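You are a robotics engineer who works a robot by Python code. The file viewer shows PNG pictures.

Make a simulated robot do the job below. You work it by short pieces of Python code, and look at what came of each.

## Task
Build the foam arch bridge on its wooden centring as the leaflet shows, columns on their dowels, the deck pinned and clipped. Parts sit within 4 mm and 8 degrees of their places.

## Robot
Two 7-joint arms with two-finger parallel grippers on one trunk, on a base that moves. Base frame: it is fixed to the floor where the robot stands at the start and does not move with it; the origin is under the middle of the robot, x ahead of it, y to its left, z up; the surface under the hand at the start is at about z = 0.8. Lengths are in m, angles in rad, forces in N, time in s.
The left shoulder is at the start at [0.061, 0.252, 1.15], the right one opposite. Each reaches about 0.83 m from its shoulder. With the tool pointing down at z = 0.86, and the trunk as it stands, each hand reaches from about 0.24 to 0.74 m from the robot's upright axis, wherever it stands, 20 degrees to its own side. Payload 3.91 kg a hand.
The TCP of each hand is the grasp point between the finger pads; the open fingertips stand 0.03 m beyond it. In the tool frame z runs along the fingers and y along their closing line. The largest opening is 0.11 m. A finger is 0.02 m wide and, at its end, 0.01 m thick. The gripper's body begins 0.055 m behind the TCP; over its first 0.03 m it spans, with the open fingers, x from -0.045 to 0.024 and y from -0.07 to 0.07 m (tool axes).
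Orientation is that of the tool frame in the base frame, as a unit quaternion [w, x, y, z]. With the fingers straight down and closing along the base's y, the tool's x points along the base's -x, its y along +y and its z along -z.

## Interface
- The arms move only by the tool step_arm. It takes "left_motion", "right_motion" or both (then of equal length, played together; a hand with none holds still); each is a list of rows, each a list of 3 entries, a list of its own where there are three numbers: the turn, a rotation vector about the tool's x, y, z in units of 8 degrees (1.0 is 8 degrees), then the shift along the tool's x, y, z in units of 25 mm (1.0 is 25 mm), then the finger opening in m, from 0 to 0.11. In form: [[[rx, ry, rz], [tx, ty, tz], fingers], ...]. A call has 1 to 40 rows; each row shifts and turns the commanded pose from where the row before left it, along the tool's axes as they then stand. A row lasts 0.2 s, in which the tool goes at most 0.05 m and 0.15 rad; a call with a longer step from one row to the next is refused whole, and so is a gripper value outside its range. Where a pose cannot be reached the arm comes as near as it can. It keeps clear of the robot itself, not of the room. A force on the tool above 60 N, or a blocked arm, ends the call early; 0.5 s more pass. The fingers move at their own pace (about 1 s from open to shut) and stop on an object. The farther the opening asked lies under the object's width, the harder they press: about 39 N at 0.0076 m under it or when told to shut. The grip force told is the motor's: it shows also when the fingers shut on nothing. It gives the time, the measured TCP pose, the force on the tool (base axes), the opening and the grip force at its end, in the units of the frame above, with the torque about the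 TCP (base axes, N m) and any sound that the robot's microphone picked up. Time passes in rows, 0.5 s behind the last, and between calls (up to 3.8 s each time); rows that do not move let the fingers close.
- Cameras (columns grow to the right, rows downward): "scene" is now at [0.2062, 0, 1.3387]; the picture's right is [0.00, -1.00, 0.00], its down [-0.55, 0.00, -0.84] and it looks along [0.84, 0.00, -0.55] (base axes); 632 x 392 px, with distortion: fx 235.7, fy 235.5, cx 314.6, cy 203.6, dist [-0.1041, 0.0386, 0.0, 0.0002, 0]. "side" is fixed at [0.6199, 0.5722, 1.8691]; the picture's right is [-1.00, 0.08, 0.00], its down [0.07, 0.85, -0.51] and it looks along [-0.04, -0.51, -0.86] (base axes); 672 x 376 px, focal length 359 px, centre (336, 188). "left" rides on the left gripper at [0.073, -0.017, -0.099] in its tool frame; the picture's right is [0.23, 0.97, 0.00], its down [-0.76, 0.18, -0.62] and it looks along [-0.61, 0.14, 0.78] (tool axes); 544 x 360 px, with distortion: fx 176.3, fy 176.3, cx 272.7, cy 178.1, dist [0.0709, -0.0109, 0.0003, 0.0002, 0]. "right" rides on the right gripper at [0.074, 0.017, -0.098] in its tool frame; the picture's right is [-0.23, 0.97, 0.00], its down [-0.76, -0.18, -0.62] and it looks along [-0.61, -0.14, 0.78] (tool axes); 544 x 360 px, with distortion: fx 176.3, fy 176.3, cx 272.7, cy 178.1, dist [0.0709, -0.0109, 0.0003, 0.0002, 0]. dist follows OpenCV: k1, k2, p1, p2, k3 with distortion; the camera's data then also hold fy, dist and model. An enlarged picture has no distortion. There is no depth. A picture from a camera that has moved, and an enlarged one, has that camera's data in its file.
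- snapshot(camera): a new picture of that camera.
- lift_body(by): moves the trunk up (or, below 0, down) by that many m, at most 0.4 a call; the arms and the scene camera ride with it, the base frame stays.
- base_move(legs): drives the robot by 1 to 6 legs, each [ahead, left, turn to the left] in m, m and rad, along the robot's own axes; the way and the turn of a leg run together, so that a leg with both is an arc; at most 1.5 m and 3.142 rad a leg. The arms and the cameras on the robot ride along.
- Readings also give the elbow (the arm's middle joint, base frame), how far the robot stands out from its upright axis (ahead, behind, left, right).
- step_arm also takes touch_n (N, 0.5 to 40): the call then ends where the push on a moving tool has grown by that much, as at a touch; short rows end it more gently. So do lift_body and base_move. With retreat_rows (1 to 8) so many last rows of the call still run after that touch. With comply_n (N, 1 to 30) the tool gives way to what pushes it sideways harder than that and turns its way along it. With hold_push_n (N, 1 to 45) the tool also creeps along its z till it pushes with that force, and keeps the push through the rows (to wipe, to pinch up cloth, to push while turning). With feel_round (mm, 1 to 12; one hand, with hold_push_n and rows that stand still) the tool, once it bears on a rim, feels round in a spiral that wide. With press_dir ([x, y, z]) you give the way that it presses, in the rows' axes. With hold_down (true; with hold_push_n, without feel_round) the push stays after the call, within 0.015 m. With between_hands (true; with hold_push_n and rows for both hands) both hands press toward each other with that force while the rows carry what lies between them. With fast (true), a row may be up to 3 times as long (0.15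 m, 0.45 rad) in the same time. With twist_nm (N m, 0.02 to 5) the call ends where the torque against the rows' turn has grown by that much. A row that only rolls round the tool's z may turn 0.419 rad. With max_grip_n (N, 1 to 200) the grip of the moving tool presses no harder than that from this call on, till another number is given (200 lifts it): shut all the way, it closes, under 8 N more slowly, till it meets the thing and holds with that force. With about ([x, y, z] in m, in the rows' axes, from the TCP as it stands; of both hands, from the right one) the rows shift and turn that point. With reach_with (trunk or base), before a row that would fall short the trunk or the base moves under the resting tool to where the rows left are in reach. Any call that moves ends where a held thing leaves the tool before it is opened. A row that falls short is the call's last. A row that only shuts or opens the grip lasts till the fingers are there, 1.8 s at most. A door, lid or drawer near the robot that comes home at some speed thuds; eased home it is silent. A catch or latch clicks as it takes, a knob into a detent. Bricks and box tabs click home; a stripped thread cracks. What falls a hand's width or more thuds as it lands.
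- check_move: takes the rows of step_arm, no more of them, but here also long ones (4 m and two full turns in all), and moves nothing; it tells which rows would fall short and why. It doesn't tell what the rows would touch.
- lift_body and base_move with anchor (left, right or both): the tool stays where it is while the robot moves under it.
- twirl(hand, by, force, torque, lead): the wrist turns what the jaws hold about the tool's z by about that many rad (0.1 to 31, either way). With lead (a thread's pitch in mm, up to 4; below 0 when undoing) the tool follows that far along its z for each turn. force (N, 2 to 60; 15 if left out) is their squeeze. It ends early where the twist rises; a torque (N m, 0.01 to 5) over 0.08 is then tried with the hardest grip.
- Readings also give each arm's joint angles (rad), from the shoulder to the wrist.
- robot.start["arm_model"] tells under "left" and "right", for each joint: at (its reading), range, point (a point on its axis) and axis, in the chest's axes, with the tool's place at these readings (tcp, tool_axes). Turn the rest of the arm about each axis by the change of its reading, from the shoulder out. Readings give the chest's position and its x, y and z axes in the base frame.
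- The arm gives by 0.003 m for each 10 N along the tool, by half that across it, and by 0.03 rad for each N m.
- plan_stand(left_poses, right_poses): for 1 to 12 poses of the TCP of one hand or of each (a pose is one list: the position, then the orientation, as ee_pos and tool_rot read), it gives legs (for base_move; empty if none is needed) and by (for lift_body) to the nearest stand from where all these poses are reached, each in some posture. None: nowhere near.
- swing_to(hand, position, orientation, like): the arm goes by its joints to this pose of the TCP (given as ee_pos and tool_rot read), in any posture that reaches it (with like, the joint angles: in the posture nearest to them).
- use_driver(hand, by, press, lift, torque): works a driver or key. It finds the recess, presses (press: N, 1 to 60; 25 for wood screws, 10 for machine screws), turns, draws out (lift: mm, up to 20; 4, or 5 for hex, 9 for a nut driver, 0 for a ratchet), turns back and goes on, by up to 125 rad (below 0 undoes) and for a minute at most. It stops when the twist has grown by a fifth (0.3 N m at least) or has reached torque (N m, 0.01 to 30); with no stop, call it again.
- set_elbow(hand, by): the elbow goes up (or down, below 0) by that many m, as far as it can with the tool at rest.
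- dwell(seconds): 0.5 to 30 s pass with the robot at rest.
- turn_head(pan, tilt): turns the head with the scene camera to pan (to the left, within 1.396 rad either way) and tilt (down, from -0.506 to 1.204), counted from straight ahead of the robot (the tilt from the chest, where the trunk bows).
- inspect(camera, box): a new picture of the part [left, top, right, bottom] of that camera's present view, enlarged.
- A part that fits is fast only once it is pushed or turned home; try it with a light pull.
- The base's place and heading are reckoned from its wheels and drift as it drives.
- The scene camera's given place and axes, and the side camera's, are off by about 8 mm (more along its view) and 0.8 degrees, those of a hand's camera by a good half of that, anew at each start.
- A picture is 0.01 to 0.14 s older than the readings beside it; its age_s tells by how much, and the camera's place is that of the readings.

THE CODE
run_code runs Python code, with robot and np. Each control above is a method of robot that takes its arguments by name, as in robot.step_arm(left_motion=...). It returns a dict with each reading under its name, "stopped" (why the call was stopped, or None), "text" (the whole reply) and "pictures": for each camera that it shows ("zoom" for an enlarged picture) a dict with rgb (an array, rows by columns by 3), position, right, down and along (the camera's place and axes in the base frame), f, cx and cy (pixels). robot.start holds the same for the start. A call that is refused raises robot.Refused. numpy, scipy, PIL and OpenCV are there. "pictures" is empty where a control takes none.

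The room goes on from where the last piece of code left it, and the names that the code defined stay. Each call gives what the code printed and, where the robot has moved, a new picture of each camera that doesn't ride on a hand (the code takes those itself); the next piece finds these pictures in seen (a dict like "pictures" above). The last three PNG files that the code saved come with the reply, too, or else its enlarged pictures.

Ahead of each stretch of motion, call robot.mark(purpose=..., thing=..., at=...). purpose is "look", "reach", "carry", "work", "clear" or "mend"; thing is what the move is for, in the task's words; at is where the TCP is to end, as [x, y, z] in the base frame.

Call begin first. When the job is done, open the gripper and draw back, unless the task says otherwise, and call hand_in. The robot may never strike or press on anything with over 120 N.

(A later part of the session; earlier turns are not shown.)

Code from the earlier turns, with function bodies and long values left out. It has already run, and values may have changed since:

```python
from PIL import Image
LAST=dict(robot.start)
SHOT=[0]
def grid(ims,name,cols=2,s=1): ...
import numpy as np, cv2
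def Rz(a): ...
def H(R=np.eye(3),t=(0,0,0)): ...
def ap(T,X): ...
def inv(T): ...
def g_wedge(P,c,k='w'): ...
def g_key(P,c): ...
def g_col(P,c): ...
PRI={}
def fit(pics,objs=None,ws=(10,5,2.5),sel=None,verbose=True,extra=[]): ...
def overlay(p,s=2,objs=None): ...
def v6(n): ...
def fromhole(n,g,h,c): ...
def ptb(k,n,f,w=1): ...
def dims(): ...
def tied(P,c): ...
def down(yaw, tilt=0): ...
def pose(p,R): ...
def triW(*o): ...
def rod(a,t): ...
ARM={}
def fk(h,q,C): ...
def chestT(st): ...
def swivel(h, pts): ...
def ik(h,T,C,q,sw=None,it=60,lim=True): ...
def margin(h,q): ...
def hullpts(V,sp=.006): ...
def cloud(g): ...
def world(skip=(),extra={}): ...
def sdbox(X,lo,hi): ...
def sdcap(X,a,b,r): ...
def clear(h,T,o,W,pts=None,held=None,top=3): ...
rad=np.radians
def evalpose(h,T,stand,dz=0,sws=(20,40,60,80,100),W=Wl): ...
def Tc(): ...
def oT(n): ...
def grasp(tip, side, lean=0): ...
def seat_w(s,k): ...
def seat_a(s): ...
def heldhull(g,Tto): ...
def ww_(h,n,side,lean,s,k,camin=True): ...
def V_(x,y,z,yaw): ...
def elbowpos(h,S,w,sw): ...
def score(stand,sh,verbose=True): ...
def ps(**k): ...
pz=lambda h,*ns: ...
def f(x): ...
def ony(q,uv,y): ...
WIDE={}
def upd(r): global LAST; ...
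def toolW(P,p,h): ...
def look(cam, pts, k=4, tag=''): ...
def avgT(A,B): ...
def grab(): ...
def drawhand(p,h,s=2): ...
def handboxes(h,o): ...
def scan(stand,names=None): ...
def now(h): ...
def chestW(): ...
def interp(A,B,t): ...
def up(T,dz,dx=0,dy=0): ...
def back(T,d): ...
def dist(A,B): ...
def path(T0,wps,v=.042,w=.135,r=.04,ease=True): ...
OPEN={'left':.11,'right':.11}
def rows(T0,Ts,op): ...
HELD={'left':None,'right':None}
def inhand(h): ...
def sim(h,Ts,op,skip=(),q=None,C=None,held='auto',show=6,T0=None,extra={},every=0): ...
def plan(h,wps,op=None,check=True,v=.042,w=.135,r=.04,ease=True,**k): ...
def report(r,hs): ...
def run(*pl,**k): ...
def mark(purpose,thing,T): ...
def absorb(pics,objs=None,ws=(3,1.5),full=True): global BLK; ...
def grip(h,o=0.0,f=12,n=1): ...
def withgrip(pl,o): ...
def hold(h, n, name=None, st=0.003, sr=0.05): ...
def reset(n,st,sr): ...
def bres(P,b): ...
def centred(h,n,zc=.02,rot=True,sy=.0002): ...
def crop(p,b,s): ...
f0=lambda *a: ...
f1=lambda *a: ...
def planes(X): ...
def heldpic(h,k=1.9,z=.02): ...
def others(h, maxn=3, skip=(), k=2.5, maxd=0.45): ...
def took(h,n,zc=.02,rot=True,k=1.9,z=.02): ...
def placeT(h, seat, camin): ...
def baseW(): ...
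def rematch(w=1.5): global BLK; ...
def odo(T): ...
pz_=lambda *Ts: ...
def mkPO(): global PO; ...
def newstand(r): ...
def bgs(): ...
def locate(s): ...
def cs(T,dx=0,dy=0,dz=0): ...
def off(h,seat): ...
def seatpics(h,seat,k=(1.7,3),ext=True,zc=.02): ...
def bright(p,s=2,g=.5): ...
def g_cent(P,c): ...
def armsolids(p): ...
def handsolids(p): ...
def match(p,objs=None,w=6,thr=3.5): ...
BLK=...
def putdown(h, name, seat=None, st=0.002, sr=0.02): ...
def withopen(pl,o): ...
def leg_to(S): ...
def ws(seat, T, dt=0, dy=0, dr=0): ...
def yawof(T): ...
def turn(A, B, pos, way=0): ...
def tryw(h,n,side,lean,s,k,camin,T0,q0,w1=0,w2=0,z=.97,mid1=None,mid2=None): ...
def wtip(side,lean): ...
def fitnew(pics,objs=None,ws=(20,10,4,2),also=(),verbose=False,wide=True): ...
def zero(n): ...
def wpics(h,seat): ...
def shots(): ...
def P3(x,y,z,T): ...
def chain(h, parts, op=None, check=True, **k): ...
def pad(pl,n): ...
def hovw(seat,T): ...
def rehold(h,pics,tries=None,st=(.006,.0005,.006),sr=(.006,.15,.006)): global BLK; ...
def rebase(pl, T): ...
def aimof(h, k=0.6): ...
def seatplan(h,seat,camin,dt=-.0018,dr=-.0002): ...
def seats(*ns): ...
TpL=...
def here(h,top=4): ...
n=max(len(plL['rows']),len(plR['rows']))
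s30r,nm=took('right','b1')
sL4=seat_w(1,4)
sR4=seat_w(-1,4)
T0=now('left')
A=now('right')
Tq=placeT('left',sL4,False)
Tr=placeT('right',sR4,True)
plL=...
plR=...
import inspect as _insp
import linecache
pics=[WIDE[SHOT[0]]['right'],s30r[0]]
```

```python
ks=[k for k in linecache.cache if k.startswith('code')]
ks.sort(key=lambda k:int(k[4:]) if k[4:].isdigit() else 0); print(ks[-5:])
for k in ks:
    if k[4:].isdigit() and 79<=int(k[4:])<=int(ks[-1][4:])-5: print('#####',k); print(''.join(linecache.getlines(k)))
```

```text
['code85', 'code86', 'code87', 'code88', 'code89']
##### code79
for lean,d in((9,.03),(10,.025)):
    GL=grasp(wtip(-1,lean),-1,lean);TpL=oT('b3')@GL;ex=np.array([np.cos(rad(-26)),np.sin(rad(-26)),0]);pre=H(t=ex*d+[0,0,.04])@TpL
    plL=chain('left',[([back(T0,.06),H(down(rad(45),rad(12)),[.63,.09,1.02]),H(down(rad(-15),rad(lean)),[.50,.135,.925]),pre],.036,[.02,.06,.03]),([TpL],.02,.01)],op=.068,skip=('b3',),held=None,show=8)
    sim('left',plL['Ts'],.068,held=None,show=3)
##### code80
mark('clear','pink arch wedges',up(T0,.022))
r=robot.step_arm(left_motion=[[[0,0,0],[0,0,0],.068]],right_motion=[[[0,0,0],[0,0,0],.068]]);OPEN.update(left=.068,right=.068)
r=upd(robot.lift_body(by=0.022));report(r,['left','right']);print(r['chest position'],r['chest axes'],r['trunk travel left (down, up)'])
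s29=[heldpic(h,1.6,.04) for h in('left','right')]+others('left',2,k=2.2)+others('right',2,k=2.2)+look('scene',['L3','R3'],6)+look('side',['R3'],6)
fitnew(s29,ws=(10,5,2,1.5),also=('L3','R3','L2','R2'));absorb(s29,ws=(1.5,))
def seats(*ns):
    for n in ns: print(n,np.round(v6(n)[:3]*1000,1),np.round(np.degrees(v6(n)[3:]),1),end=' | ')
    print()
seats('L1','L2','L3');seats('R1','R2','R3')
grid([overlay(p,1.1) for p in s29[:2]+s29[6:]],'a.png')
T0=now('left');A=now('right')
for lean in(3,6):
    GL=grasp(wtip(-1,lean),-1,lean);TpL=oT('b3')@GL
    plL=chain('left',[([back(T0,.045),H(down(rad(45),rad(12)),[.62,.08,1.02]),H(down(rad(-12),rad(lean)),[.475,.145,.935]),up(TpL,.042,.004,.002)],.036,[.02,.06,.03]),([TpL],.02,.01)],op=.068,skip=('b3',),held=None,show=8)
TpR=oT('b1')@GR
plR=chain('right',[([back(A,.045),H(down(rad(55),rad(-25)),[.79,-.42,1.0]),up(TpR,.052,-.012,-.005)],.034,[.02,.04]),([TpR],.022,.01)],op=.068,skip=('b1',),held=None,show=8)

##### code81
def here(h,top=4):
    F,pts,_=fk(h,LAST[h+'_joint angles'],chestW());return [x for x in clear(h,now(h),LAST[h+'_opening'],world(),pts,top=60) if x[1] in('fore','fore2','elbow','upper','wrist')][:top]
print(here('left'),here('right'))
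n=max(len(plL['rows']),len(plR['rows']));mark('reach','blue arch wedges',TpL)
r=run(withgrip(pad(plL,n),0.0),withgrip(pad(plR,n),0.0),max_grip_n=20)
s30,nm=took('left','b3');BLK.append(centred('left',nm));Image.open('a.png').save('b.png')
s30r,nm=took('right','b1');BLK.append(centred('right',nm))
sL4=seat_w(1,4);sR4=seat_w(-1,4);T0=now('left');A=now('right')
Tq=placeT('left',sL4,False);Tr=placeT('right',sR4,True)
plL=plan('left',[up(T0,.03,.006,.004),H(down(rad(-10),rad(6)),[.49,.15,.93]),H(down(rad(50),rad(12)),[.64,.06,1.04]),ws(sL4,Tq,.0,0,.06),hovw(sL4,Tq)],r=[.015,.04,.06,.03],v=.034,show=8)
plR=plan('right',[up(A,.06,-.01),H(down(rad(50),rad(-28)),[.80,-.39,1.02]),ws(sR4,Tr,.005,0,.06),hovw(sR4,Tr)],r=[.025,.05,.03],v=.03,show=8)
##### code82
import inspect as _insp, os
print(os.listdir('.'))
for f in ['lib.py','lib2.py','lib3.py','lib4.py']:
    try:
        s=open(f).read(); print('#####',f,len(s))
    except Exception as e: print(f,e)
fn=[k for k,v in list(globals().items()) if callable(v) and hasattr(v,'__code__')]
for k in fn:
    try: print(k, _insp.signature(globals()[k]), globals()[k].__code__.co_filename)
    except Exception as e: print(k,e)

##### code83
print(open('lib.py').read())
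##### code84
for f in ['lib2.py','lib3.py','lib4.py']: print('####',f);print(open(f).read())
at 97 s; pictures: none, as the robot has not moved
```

```python
T0=now('left');A=now('right')
Tq=placeT('left',sL4,False);Tr=placeT('right',sR4,True)
print(np.round(Tq,3),np.round(Tr,3))
plL=plan('left',[up(T0,.03,.006,.004),H(down(rad(-10),rad(6)),[.49,.15,.935]),H(down(rad(50),rad(12)),[.64,.06,1.05]),ws(sL4,Tq,.003,0,.06),hovw(sL4,Tq)],r=[.015,.04,.06,.03],v=.034,show=12)
plR=plan('right',[up(A,.06,-.01),H(down(rad(50),rad(-28)),[.80,-.39,1.035]),ws(sR4,Tr,.005,0,.06),hovw(sR4,Tr)],r=[.025,.05,.03],v=.03,show=12)
# hand to hand clearance
def handpts(h,T,o):
    X=[]
    for k,(lo,hi) in handboxes(h,o).items(): X.append(hullpts([(x,y,z) for x in(lo[0],hi[0]) for y in(lo[1],hi[1]) for z in(lo[2],hi[2])],.008))
    return ap(T,np.concatenate(X))
from scipy.spatial import cKDTree
def h2h(TL,TR,o=.068): return cKDTree(handpts('left',TL,o)).query(handpts('right',TR,o))[0].min()
print(h2h(hovw(sL4,Tq),hovw(sR4,Tr)),h2h(Tq,Tr), np.linalg.norm(ap(Tq,[0,0,-.19])-ap(Tr,[0,0,-.19])),np.linalg.norm(ap(hovw(sL4,Tq),[0,0,-.19])-ap(hovw(sR4,Tr),[0,0,-.19])))
```

```text
[[-0.044  0.999  0.022  0.704]
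 [ 0.901  0.049 -0.432 -0.152]
 [-0.432  0.    -0.902  0.991]
 [ 0.     0.     0.     1.   ]] [[-0.038  0.999 -0.027  0.71 ]
 [ 0.768  0.046  0.639 -0.267]
 [ 0.64   0.004 -0.769  0.991]
 [ 0.     0.     0.     1.   ]]
left 20 rows; ik err 0.0000, limit margin 0.10 (J4 row 1), max dq 0.15, swivel [79, 84, 93, 100, 106, 110, 113] 113 q [ 1.24  0.48 -1.17  1.66  1.37 -1.36 -0.46]
    held/cent 7@19, held/table 9@0, held/L3 12@17, tip/cent 19@19, tip/table 21@0, tip/L3 26@18, body/leaf 27@0, back/c1 37@0, held/c1 40@0, wrist/leaf 40@0, fore2/leaf 43@0, held/L2 47@16
    every row is in reach
right 15 rows; ik err 0.0000, limit margin 0.85 (J4 row 11), max dq 0.11, swivel [98, 98, 99, 101, 103, 104, 106, 106] 106 q [ 1.26  0.6  -1.26  1.62 -1.47  1.1  -0.76]
    held/table 7@0, held/cent 7@14, held/R3 12@12, cam/wall 20@0, tip/table 22@0, tip/cent 22@14, tip/R3 25@14, held/R2 45@11, held/wall 50@0, held/aR 52@3, body/R1 53@0, body/R2 53@0
    every row is in reach
0.05630450372481747 0.0661474190184627 0.3202870874582171 0.3104161777084488
at 97 s; pictures: scene, side
```

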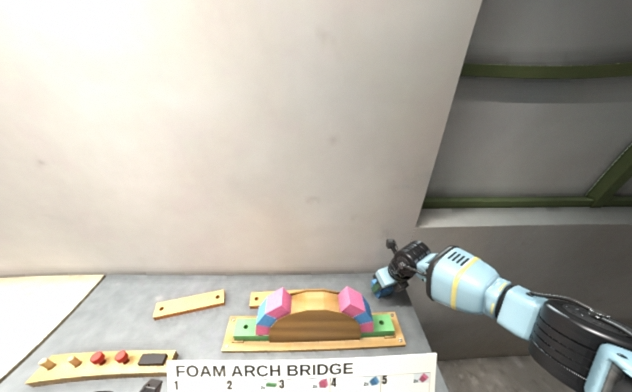

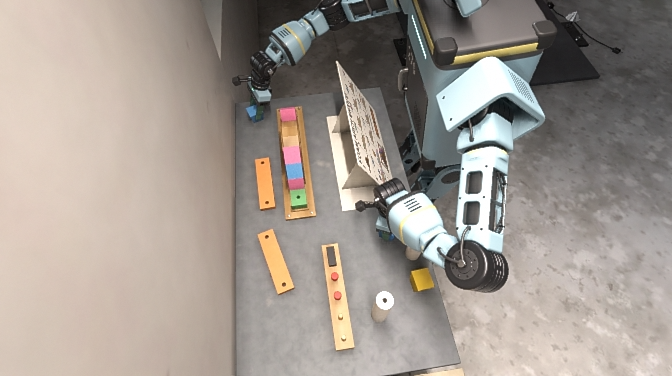

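```python
n=max(len(plL['rows']),len(plR['rows']));mark('carry','blue arch wedges',Tq)
r=run(pad(plL,n),pad(plR,n))
s31=wpics('left',sL4);s31r=wpics('right',sR4)
fitnew(s31,also=('b3h',));off('left',sL4);print(np.round(v6('b3h')*1000,1),np.round(v6('sh%dleft'%SHOT[0])*1000,1))
fitnew(s31r,also=('b1h',));off('right',sR4);print(np.round(v6('b1h')*1000,1),np.round(v6('sh%dright'%SHOT[0])*1000,1))
grid([overlay(p,1.2) for p in s31],'a.png');grid([overlay(p,1.2) for p in s31r],'b.png')
```

```text
left t 101.1 at [ 0.7039 -0.1568  1.0069] F [-0.6, -0.7, 0.7] M [-0.03, -0.02, -0.03] open 0.049 grip 17.3 q [ 1.24  0.47 -1.16  1.66  1.36 -1.37 -0.46] sw 114
right t 101.1 at [ 0.7105 -0.2623  1.0074] F [-0.4, -0.5, 0.2] M [0.02, 0.0, 0.0] open 0.049 grip 17.6 q [ 1.26  0.6  -1.26  1.62 -1.47  1.09 -0.76] sw 107
["left joints allow a turn about the tool's z of: [2.443, -3.84]", "right joints allow a turn about the tool's z of: [3.84, -2.094]", 'stops so far: 1']
   off aim (tool mm, deg) [-0.4  0.  -0.6] [-0.04  0.21  0.14]
   off aim (tool mm, deg) [ 0.3  1.1 -0.4] [-0.25  0.17  0.19]
fit 2631 med 0.15 {'b3h': (512, 0.19), 'aL': (42, 0.08), 'L1': (15, 1.93), 'cent': (654, 0.2), 'R3': (17, 0.61), 'b1h': (155, 0.22), 'L2': (103, 0.44), 'd1': (723, 0.1), 'L3': (410, 0.19)}
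part vs seat: mm [-11.68  -0.37  13.83] deg [-0.02 -0.61 -0.24]
[-1.4 -3.2  1.1 -0.8  4.1 -0.7] [-1.9  0.3  0.1 -1.   1.  -0.4]
fit 2144 med 0.23 {'leaf': (4, 0.47), 'b3h': (283, 0.23), 'aR': (43, 0.36), 'R1': (41, 0.44), 'cent': (553, 0.37), 'R3': (147, 0.59), 'b1h': (511, 0.23), 'R2': (75, 0.33), 'd1': (463, 0.06), 'L3': (24, 0.39)}
part vs seat: mm [-11.29   0.7   13.44] deg [ 0.17  0.03 -0.48]
[ 1.6 -1.1 -2.1  1.  -3.9  2. ] [ 0.7 -0.7  0.3  0.5  1.4  0.1]
at 101 s; pictures: scene, side, a.png, b.png
```

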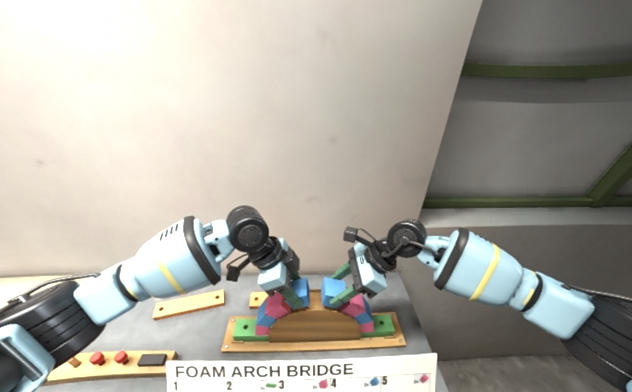

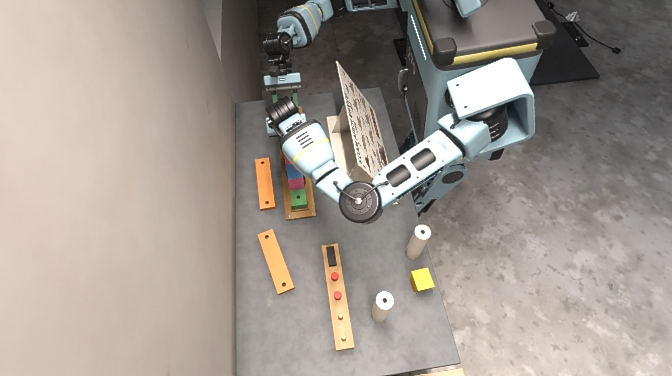

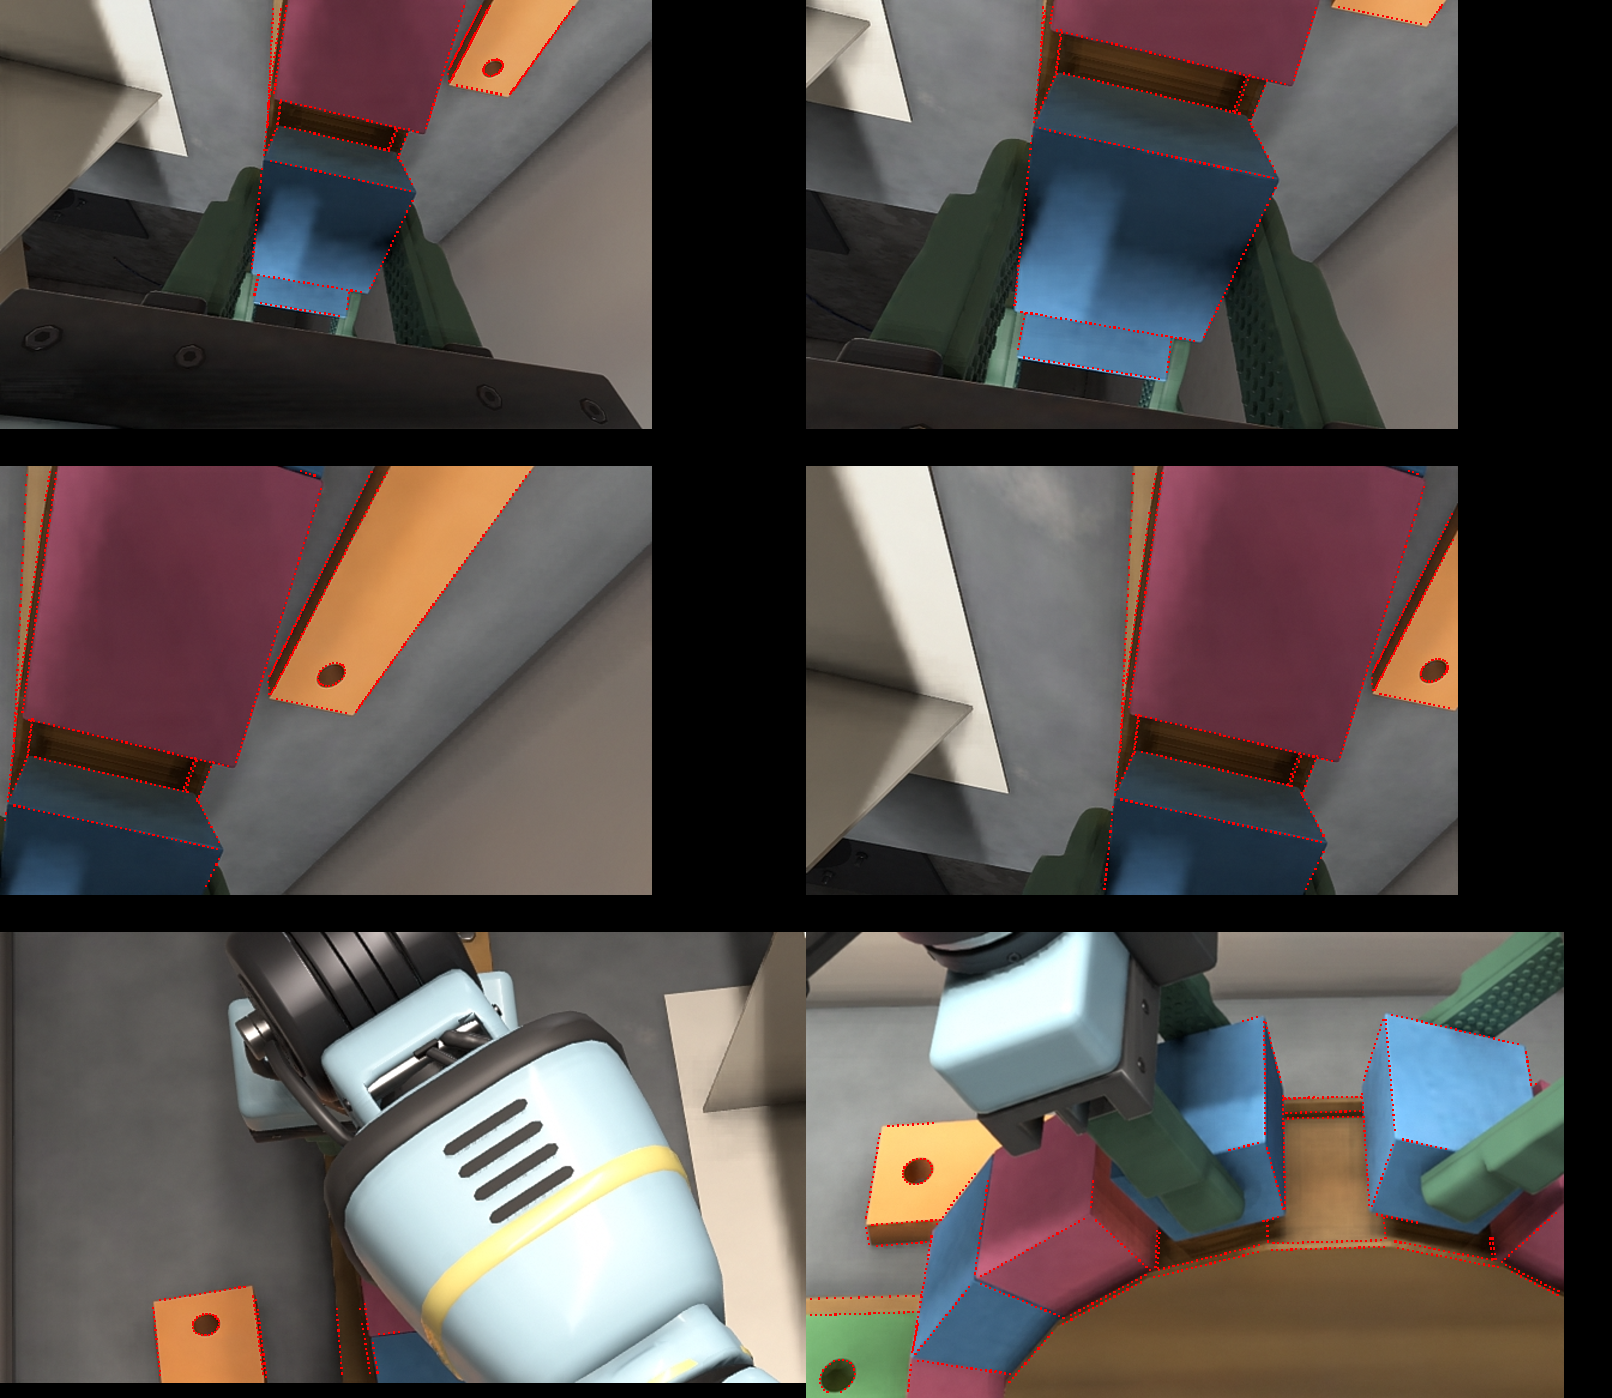

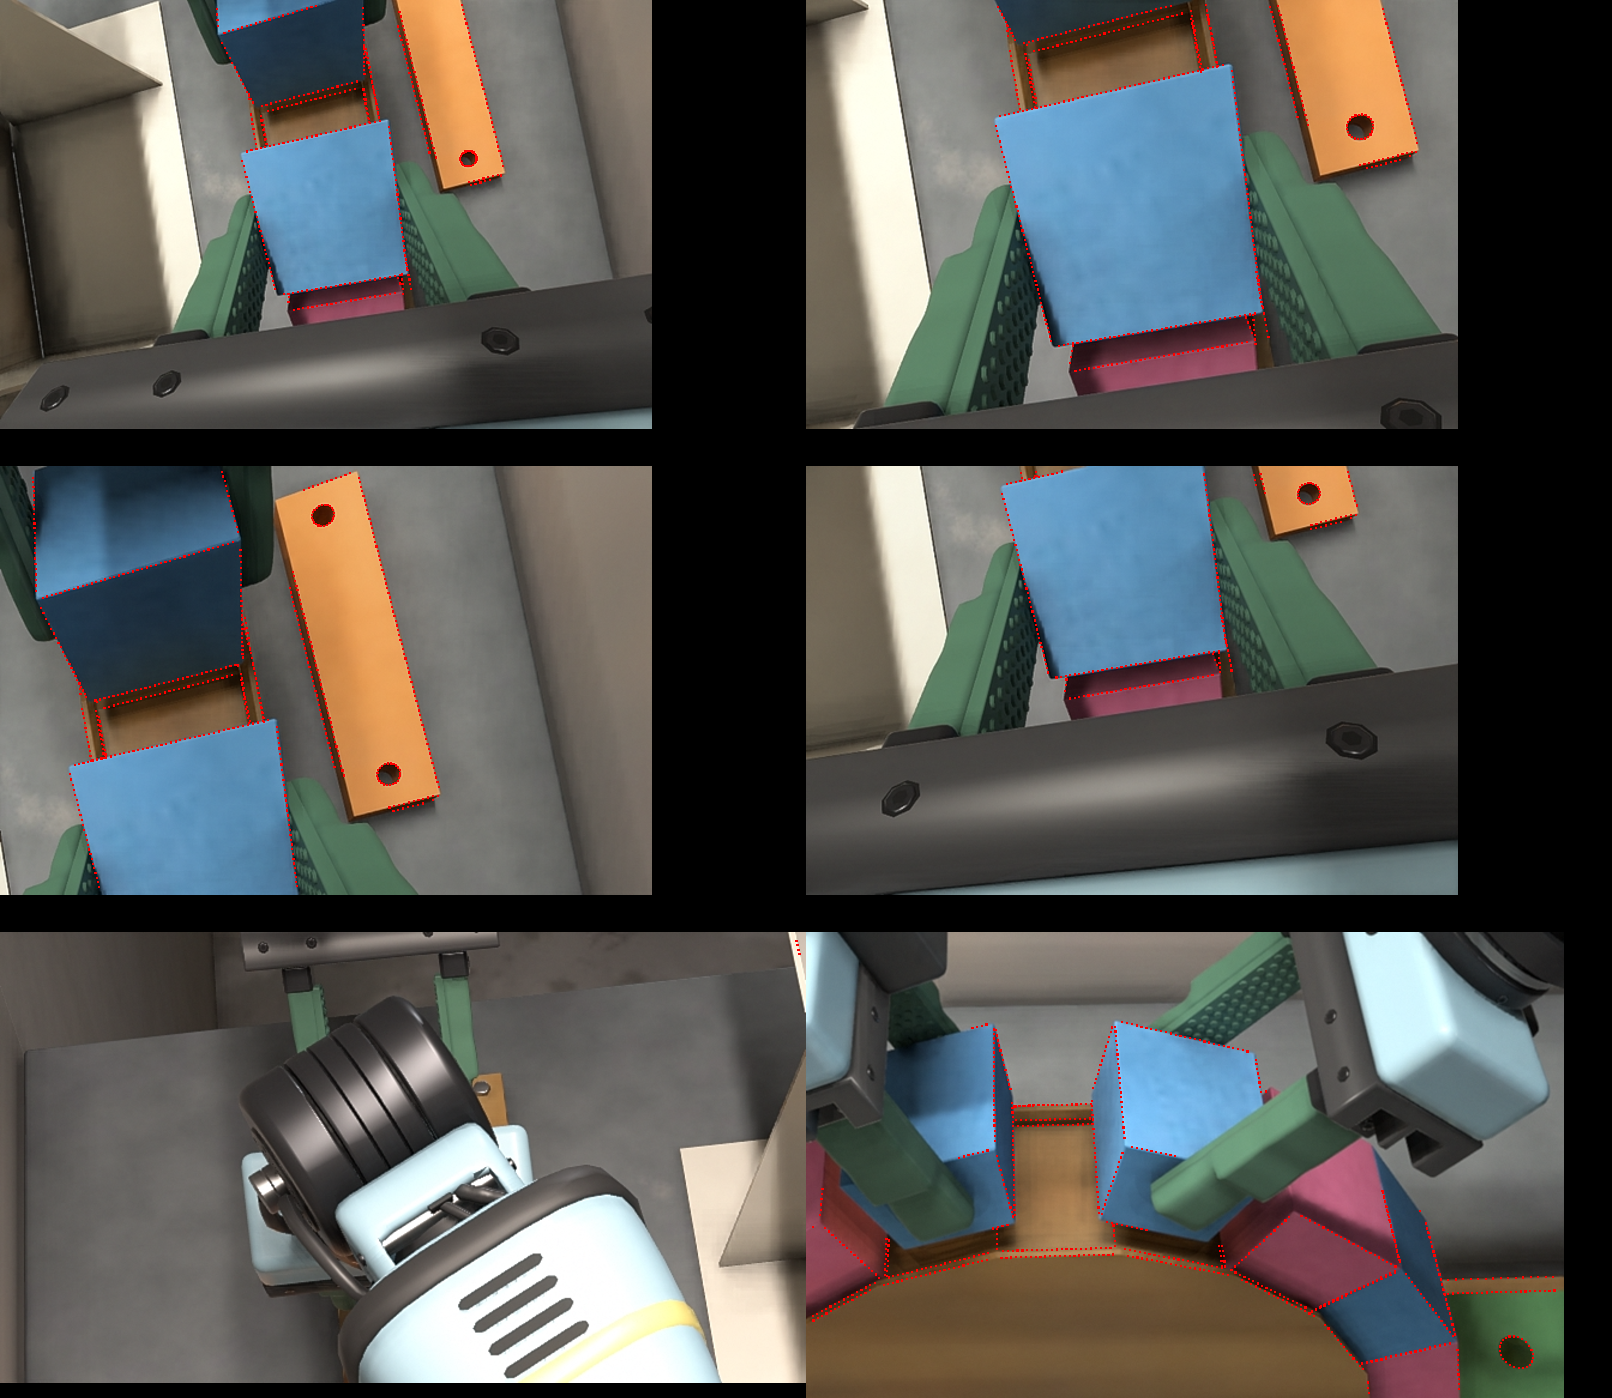

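```python
absorb(s31+s31r,ws=(2,1.5))
sL4=seat_w(1,4);sR4=seat_w(-1,4);off('left',sL4);off('right',sR4);seats('L1','L2','L3');seats('R1','R2','R3')
plL=seatplan('left',sL4,False,dt=-.002);plR=seatplan('right',sR4,True,dt=-.002)
n=max(len(plL['rows']),len(plR['rows']));print(n)
r=run(pad(plL,n),pad(plR,n),touch_n=15)
s32=wpics('left',sL4);s32r=wpics('right',sR4)
fitnew(s32,also=('b3h',));off('left',sL4);print(np.round(v6('b3h')*1000,1),np.round(v6('sh%dleft'%SHOT[0])*1000,1))
fitnew(s32r,also=('b1h',));off('right',sR4);print(np.round(v6('b1h')*1000,1),np.round(v6('sh%dright'%SHOT[0])*1000,1))
grid([overlay(p,1.2) for p in [s32[0],s32[1],s32r[0],s32r[1],s32[-1],s32r[-1]]],'a.png')
```

```text
n 100081 par 593 med 0.158 <1px 0.969
n 100059 par 593 med 0.158 <1px 0.97
part vs seat: mm [-11.58  -0.39  14.05] deg [-0.05 -0.47 -0.25]
part vs seat: mm [-11.39   0.75  13.46] deg [ 0.32  0.07 -0.45]
L1 [-0.2 -0.3  0.5] [ 0.3 -0.1  0.1] | L2 [-0.2  0.5  0.9] [-0.3 -0.1 -0. ] | L3 [ 0.8 -0.5  0.2] [-0.4 -0.  -0. ] | 
R1 [ 0.  -0.2  0.6] [ 0.  -0.   0.1] | R2 [-0.4 -0.7  0.7] [0.  0.  0.1] | R3 [ 1.  -0.4  0.2] [0.1 0.  0. ] | 
7
left t 102.9 at [ 0.7027 -0.1487  0.9907] F [-0.3, -0.7, 3.4] M [-0.04, 0.0, 0.06] open 0.049 grip 17.6 q [ 1.2   0.49 -1.17  1.66  1.35 -1.34 -0.49] sw 114
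right t 102.9 at [ 0.7098 -0.2692  0.9915] F [0.6, 1.6, 3.9] M [0.02, 0.04, -0.02] open 0.049 grip 17.2 q [ 1.23  0.61 -1.26  1.6  -1.47  1.08 -0.81] sw 106
["left joints allow a turn about the tool's z of: [2.443, -3.84]", "right joints allow a turn about the tool's z of: [3.84, -2.094]", 'stops so far: 1']
   off aim (tool mm, deg) [ 0.7 -0.8 -1.6] [-0.02 -0.22  0.24]
   off aim (tool mm, deg) [ 1.1  0.1 -1.1] [-0.2   0.19 -0.02]
fit 2463 med 0.12 {'b3h': (361, 0.22), 'aL': (42, 0.11), 'L1': (15, 1.65), 'cent': (490, 0.17), 'R3': (9, 0.25), 'b1h': (153, 0.13), 'L2': (213, 0.29), 'd1': (732, 0.09), 'L3': (448, 0.09)}
part vs seat: mm [ 0.62  0.62 -0.17] deg [-0.03  0.61 -0.12]
[-1.5 -3.2  0.7 -1.1 -5.9  0.8] [-2.2  0.2  1.4 -0.9  1.3 -0.5]
fit 2113 med 0.17 {'leaf': (4, 0.47), 'b3h': (209, 0.41), 'aR': (43, 0.27), 'R1': (38, 0.23), 'cent': (591, 0.33), 'R3': (126, 0.18), 'b1h': (515, 0.18), 'R2': (66, 0.2), 'd1': (521, 0.06)}
part vs seat: mm [ 1.18 -0.47  0.13] deg [-0.01  0.12 -0.01]
[ 1.5 -1.  -2.3  1.5 -4.   2.7] [-0.2 -0.5  0.7  2.   0.2  0.2]
at 103 s; pictures: scene, side, a.png
```

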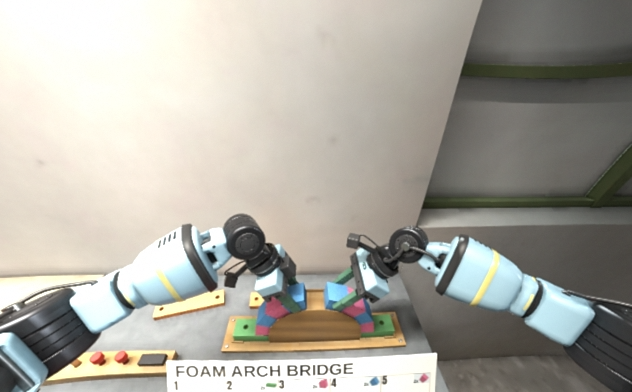

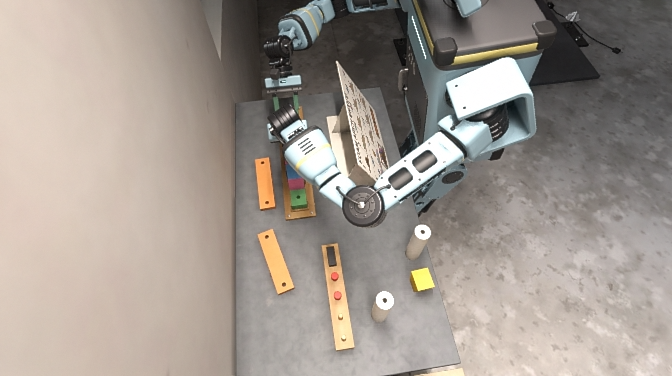

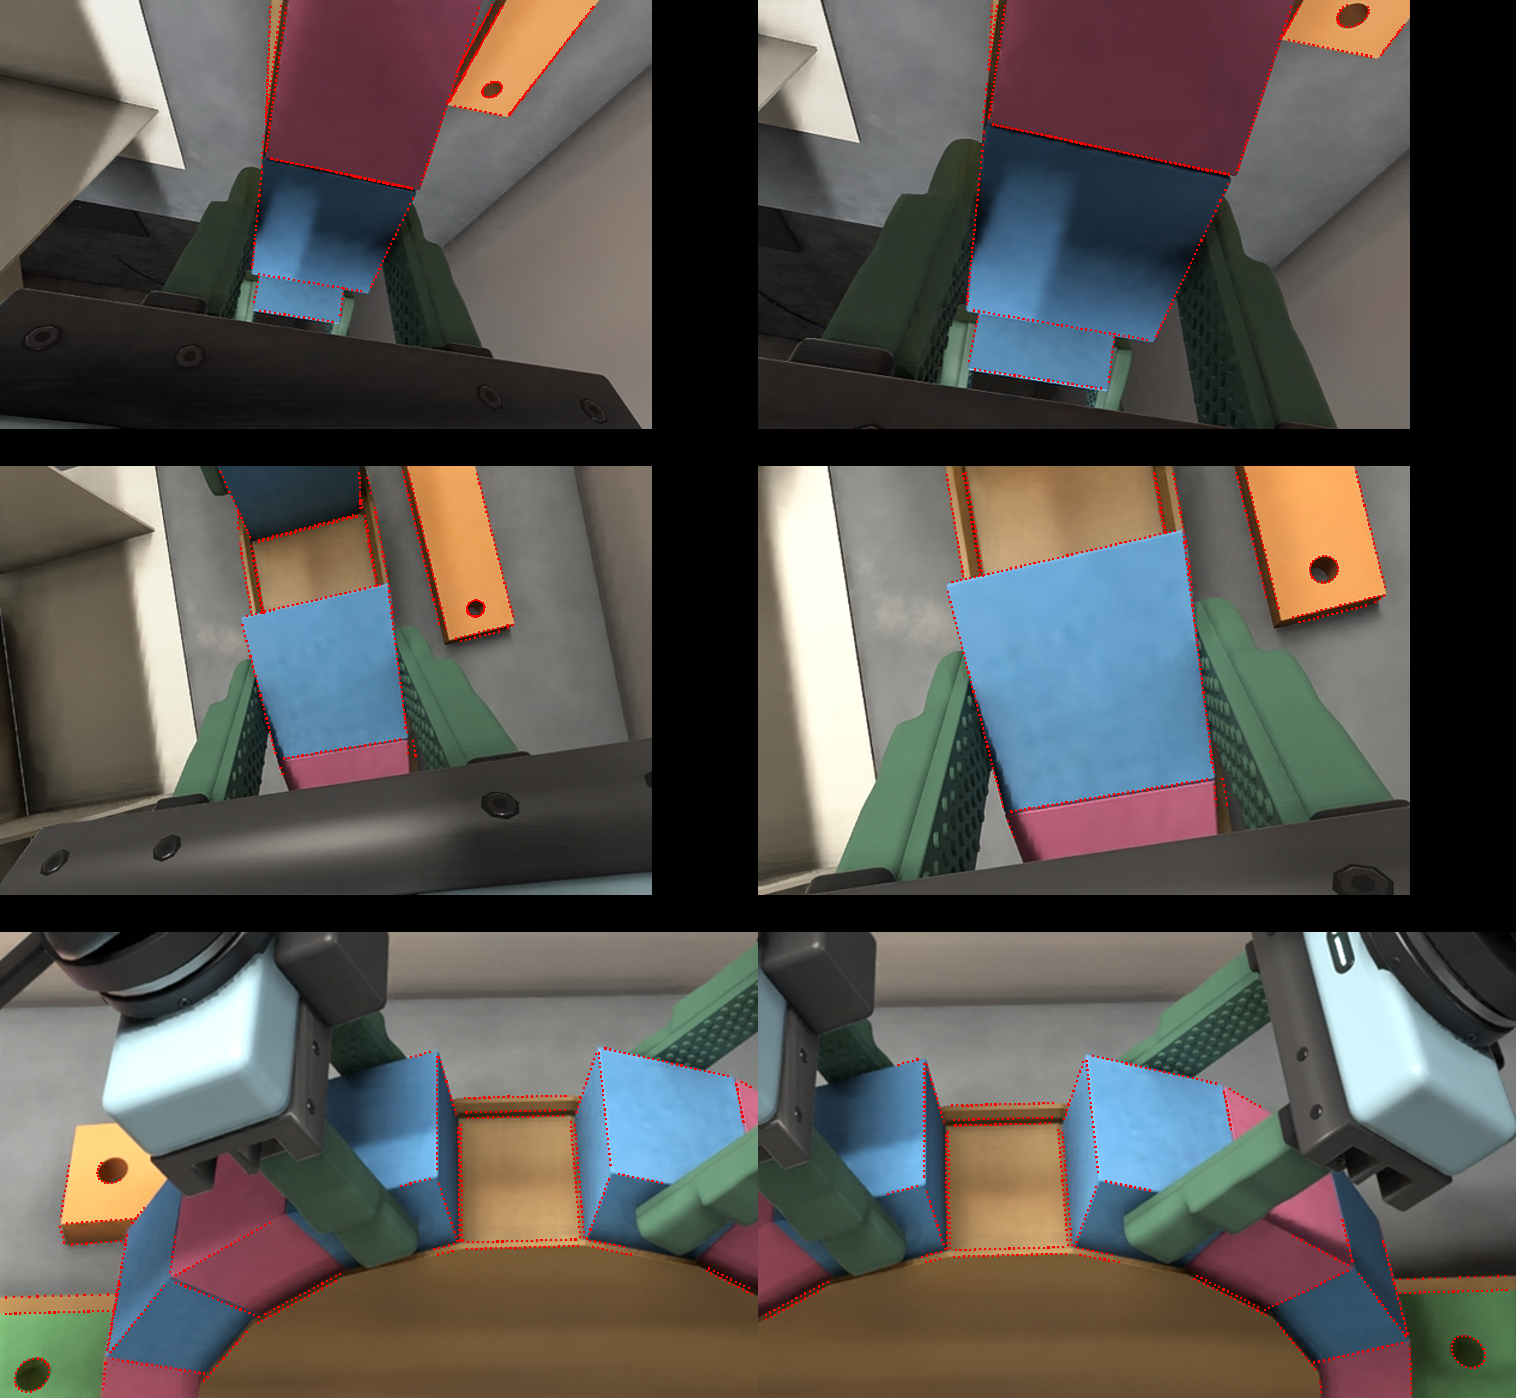

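```python
import time
absorb(s32+s32r,ws=(1.5,))
off('left',sL4);off('right',sR4)
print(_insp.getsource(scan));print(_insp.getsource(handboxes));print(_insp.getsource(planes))
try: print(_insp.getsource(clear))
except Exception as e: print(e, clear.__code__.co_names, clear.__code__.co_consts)
print(ARM['left']['lim'],np.round(ARM['left']['pt'],3),np.round(ARM['left']['ax'],2))
print(np.round(chestW(),3),np.round(baseW(),3));print(LAST['text'])
```

```text
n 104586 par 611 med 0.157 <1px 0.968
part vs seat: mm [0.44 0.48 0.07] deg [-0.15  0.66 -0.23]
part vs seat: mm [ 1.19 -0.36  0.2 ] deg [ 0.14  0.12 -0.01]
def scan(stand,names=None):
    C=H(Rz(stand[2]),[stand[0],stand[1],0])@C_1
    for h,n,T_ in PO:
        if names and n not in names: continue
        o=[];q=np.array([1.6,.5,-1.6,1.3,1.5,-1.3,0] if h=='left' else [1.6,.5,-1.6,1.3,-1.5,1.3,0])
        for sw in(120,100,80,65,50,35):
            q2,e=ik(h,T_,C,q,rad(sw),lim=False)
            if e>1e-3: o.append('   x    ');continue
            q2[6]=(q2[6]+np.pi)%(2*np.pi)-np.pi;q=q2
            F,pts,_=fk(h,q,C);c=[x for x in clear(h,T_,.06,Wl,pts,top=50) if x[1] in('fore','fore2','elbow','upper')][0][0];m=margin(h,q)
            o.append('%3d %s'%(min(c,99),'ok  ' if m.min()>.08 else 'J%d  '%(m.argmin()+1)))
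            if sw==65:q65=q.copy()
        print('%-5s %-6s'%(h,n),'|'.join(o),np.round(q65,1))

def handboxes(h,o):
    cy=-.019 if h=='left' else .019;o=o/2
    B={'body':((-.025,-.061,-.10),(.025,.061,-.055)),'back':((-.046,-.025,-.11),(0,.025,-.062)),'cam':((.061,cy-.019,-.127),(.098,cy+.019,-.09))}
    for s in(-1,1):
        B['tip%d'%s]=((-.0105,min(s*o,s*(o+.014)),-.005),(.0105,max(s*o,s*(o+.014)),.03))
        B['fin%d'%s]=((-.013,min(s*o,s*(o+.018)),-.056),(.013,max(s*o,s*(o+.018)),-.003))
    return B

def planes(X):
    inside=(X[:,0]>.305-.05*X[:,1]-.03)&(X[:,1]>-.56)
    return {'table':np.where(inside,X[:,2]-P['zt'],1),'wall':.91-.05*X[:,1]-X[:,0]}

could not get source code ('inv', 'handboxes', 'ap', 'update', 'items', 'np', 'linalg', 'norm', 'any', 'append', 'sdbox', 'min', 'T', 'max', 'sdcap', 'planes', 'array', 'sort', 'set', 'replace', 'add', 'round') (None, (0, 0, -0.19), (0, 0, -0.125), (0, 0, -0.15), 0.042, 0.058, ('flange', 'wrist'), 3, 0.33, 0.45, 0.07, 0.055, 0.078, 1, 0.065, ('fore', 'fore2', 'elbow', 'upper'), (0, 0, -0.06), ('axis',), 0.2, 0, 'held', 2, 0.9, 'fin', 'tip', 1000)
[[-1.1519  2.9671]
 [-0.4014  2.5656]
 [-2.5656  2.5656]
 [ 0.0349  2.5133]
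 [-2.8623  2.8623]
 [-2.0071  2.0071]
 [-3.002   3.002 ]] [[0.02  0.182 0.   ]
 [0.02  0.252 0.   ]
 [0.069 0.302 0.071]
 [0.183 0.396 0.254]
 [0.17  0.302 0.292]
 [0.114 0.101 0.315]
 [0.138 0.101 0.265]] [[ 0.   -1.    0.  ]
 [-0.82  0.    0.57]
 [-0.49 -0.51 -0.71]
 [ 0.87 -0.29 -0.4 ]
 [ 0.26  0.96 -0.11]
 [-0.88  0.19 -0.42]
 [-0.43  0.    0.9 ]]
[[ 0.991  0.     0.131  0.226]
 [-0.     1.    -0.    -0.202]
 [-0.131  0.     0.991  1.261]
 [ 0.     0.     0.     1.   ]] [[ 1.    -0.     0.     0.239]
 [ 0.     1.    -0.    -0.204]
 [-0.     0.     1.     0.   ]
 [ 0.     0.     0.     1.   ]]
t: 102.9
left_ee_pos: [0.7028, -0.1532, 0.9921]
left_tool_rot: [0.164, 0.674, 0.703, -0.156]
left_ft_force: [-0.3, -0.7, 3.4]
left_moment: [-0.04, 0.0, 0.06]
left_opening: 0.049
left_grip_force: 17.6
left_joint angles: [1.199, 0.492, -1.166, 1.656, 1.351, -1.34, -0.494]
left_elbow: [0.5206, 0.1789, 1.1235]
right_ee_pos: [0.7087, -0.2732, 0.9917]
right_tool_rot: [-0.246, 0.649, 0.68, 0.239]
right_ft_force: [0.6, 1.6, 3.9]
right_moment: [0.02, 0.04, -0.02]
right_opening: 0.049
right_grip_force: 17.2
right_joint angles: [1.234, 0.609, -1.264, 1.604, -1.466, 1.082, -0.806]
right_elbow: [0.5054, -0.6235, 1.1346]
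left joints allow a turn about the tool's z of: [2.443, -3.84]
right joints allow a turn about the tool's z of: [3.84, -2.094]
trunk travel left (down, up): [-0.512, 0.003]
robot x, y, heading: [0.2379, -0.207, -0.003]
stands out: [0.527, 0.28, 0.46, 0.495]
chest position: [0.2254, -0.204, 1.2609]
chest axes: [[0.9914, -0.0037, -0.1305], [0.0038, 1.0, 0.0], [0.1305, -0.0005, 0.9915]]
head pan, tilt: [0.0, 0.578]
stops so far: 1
at 103 s; pictures: none, as the robot has not moved
```

```python
C_b=inv(baseW())@chestW()
def chestAt(x,y,a): return H(Rz(rad(a)),[x,y,0])@C_b
XH=.185
def endT(s,z): return Tc()@H(t=[s*XH,0,z])
EX={'K':(g_key,seat_w(1,5)),'L4':(g_wedge,sL4),'R4':(g_wedge,sR4)}
EXC=dict(EX,CL=(g_col,endT(1,.0415)),CR=(g_col,endT(-1,.0415)))
Wc=world(('key','c1','c2','d1','w1','w2'),EXC)
def scanpose(T,C,W,o=.068,sws=(120,100,80,65,50,35,20),h='left',held=None):
    out=[];q=np.array([1.6,.5,-1.6,1.3,1.5,-1.3,0])
    for sw in sws:
        q2,e=ik(h,T,C,q,rad(sw),lim=False)
        if e>1e-3: out.append('      x       ');continue
        q2[6]=(q2[6]+np.pi)%(2*np.pi)-np.pi;q=q2
        F,pts,_=fk(h,q,C);c=[x for x in clear(h,T,o,W,pts,top=60) if x[1] in('fore','fore2','elbow','upper')][0];m=margin(h,q)
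        out.append('%3d %-4s %s'%(min(c[0],99),c[2][:4],'%5.1f'%q[6] if m.min()>.08 else 'J%d   '%(m.argmin()+1)))
    return '|'.join(out)+' '+str(clear(h,T,o,W,None,held=held,top=2))
for st in((.239,-.2045,0),(.20,-.24,-20),(.21,-.17,-20)):
    print(st);C=chestAt(*st)
    for side in(1,-1):
        for dx,lean in((0,0),(.04,0),(.04,20),(0,20),(-.04,0),(-.04,-20)):
            T=oT('d1')@grasp((dx,0,.003+.01*abs(np.sin(rad(lean)))),side,lean*side)
            print('%2d %.2f %3d'%(side,dx,lean),scanpose(T,C,Wc))
```

```text
(0.239, -0.2045, 0)
 1 0.00   0 -26 leaf  -0.9|-12 CL    -0.9| -5 CL    -0.9|  0 CL    -0.9|  5 CL    -0.9| 10 CL   J3   | 13 CL   J3    [(3, 'tip-1', 'table'), (12, 'tip-1', 'cent')]
 1 0.04   0 -29 CL    -0.9|-21 CL    -0.9|-11 CL    -0.8| -4 CL    -0.9|  2 CL    -0.9|  7 CL   J3   | 10 CL   J3    [(3, 'tip-1', 'table'), (10, 'tip-1', 'cent')]
 1 0.04  20 -16 CL    -1.1| -6 CL    -1.0|  2 CL    -1.1|  7 CL    -1.1| 10 CL    -1.2| 12 CL   J3   | 13 CL   J5    [(3, 'tip-1', 'table'), (10, 'tip-1', 'cent')]
 1 0.00  20 -37 CL    -1.0|-26 CL    -1.0|-16 CL    -1.0| -9 CL    -1.1| -4 CL    -1.2|  1 CL   J3   |  3 CL   J5    [(3, 'tip-1', 'table'), (12, 'tip-1', 'cent')]
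 1 -0.04   0       x       |      x       |      x       |      x       |      x       |      x       |      x        [(3, 'tip-1', 'table'), (14, 'tip-1', 'cent')]
 1 -0.04 -20       x       |      x       |      x       |      x       |      x       |      x       |      x        [(3, 'tip-1', 'table'), (14, 'tip-1', 'cent')]
-1 0.00   0 -26 leaf   2.2|-12 CL     2.2| -5 CL     2.3|  0 CL     2.2|  5 CL     2.2| 10 CL   J3   | 13 CL   J3    [(3, 'tip-1', 'table'), (12, 'tip1', 'cent')]
-1 0.04   0 -29 CL     2.2|-21 CL     2.3|-11 CL     2.3| -4 CL     2.3|  2 CL     2.2|  7 CL   J3   | 10 CL   J3    [(3, 'tip-1', 'table'), (10, 'tip1', 'cent')]
-1 0.04  20 -16 CL     2.1| -6 CL     2.1|  2 CL     2.1|  7 CL     2.0| 10 CL     1.9| 12 CL   J3   | 13 CL   J5    [(3, 'tip-1', 'table'), (10, 'tip1', 'cent')]
-1 0.00  20 -37 CL     2.1|-26 CL     2.1|-16 CL     2.1| -9 CL     2.0| -4 CL     1.9|  1 CL   J3   |  3 CL   J5    [(3, 'tip-1', 'table'), (12, 'tip1', 'cent')]
-1 -0.04   0       x       |      x       |      x       |      x       |      x       |      x       |      x        [(3, 'tip-1', 'table'), (14, 'tip1', 'cent')]
-1 -0.04 -20       x       |      x       |      x       |      x       |      x       |      x       |      x        [(3, 'tip-1', 'table'), (14, 'tip1', 'cent')]
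(0.2, -0.24, -20)
 1 0.00   0 -35 CL    -0.8|-19 CL    -0.7| -2 CL    -0.6| 10 CL    -0.6| 21 CL    -0.7| 31 CL   J3   | 40 CL   J3    [(3, 'tip-1', 'table'), (12, 'tip-1', 'cent')]
 1 0.04   0 -39 CL    -0.8|-23 CL    -0.7| -6 CL    -0.7|  6 CL    -0.7| 17 CL    -0.7| 25 CL   J3   | 32 CL   J3    [(3, 'tip-1', 'table'), (10, 'tip-1', 'cent')]
 1 0.04  20 -15 CL    -1.0| -1 CL    -1.0| 10 CL    -1.0| 17 CL    -1.0| 20 CL    -1.2| 21 CL   J3   | 21 CL   J5    [(3, 'tip-1', 'table'), (10, 'tip-1', 'cent')]
 1 0.00  20 -40 CL    -0.9|-23 CL    -0.9| -8 CL    -0.9|  2 CL    -1.0| 11 CL    -1.1| 16 CL   J3   | 18 CL   J5    [(3, 'tip-1', 'table'), (12, 'tip-1', 'cent')]
 1 -0.04   0 -24 leaf  -0.7| -9 CL    -0.7| 10 CL    -0.6| 24 CL    -0.6| 33 K     -0.7| 33 K    J3   | 32 K    J3    [(3, 'tip-1', 'table'), (14, 'tip-1', 'cent')]
 1 -0.04 -20 -32 K     -0.7|-23 K     -0.7|-14 K     -0.6| -9 K     -0.6| -4 K     -0.6|  0 K    J3   |  2 K    J3    [(3, 'tip-1', 'table'), (14, 'tip-1', 'cent')]
-1 0.00   0 -35 CL     2.4|-19 CL     2.5| -2 CL     2.5| 10 CL     2.5| 21 CL     2.5| 31 CL   J3   | 40 CL   J3    [(3, 'tip-1', 'table'), (12, 'tip1', 'cent')]
-1 0.04   0 -39 CL     2.3|-23 CL     2.4| -6 CL     2.5|  6 CL     2.5| 17 CL     2.4| 25 CL   J3   | 32 CL   J3    [(3, 'tip-1', 'table'), (10, 'tip1', 'cent')]
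-1 0.04  20 -15 CL     2.1| -1 CL     2.2| 10 CL     2.2| 17 CL     2.1| 20 CL     2.0| 21 CL   J3   | 21 CL   J5    [(3, 'tip-1', 'table'), (10, 'tip1', 'cent')]
-1 0.00  20 -40 CL     2.2|-23 CL     2.3| -8 CL     2.2|  2 CL     2.2| 11 CL     2.1| 16 CL   J3   | 18 CL   J5    [(3, 'tip-1', 'table'), (12, 'tip1', 'cent')]
-1 -0.04   0 -24 leaf   2.4| -9 CL     2.5| 10 CL     2.5| 24 CL     2.5| 33 K      2.5| 33 K    J3   | 32 K    J3    [(3, 'tip-1', 'table'), (14, 'tip1', 'cent')]
-1 -0.04 -20 -32 K      2.4|-23 K      2.5|-14 K      2.5| -9 K      2.5| -4 K      2.5|  0 K    J3   |  2 K    J3    [(3, 'tip-1', 'table'), (14, 'tip1', 'cent')]
(0.21, -0.17, -20)
 1 0.00   0 -33 CL    -0.7|-17 CL    -0.6| -1 CL    -0.5| 10 CL    -0.5| 20 CL    -0.6| 28 CL   J3   | 35 CL   J3    [(3, 'tip-1', 'table'), (12, 'tip-1', 'cent')]
 1 0.04   0 -35 CL    -0.7|-18 CL    -0.6| -2 CL    -0.5|  9 CL    -0.6| 18 CL    -0.6| 26 CL   J3   | 31 CL   J3    [(3, 'tip-1', 'table'), (10, 'tip-1', 'cent')]
 1 0.04  20  -1 CL    -0.8| 11 CL    -0.8| 20 CL    -0.8| 23 CL    -0.8| 24 CL    -1.0| 24 CL   J3   | 24 CL   J5    [(3, 'tip-1', 'table'), (10, 'tip-1', 'cent')]
 1 0.00  20 -29 CL    -0.8|-14 CL    -0.7|  0 CL    -0.7|  8 CL    -0.8| 15 CL    -0.9| 18 CL   J3   | 20 CL   J5    [(3, 'tip-1', 'table'), (12, 'tip-1', 'cent')]
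 1 -0.04   0 -23 CL    -0.7| -8 CL    -0.6|  9 CL    -0.6| 21 CL    -0.6| 31 CL    -0.6| 33 K    J3   | 32 K    J3    [(3, 'tip-1', 'table'), (14, 'tip-1', 'cent')]
 1 -0.04 -20 -25 K     -0.8|-23 K     -0.8|-22 K     -0.7|-21 K     -0.7|-20 K     -0.7|-19 K    J3   |-19 K    J3    [(3, 'tip-1', 'table'), (14, 'tip-1', 'cent')]
-1 0.00   0 -33 CL     2.5|-17 CL     2.6| -1 CL     2.6| 10 CL     2.6| 20 CL     2.5| 28 CL   J3   | 35 CL   J3    [(3, 'tip-1', 'table'), (12, 'tip1', 'cent')]
-1 0.04   0 -35 CL     2.4|-18 CL     2.5| -2 CL     2.6|  9 CL     2.6| 18 CL     2.5| 26 CL   J3   | 31 CL   J3    [(3, 'tip-1', 'table'), (10, 'tip1', 'cent')]
-1 0.04  20  -1 CL     2.3| 11 CL     2.4| 20 CL     2.4| 23 CL     2.3| 24 CL     2.2| 24 CL   J3   | 24 CL   J5    [(3, 'tip-1', 'table'), (10, 'tip1', 'cent')]
-1 0.00  20 -29 CL     2.3|-14 CL     2.4|  0 CL     2.4|  8 CL     2.4| 15 CL     2.2| 18 CL   J3   | 20 CL   J5    [(3, 'tip-1', 'table'), (12, 'tip1', 'cent')]
-1 -0.04   0 -23 CL     2.5| -8 CL     2.6|  9 CL     2.6| 21 CL     2.6| 31 CL     2.5| 33 K    J3   | 32 K    J3    [(3, 'tip-1', 'table'), (14, 'tip1', 'cent')]
-1 -0.04 -20 -25 K      2.4|-23 K      2.4|-21 K      2.4|-20 K      2.4|-20 K      2.4|-19 K    J3   |-18 K    J3    [(3, 'tip-1', 'table'), (14, 'tip1', 'cent')]
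at 103 s; pictures: none, as the robot has not moved
```

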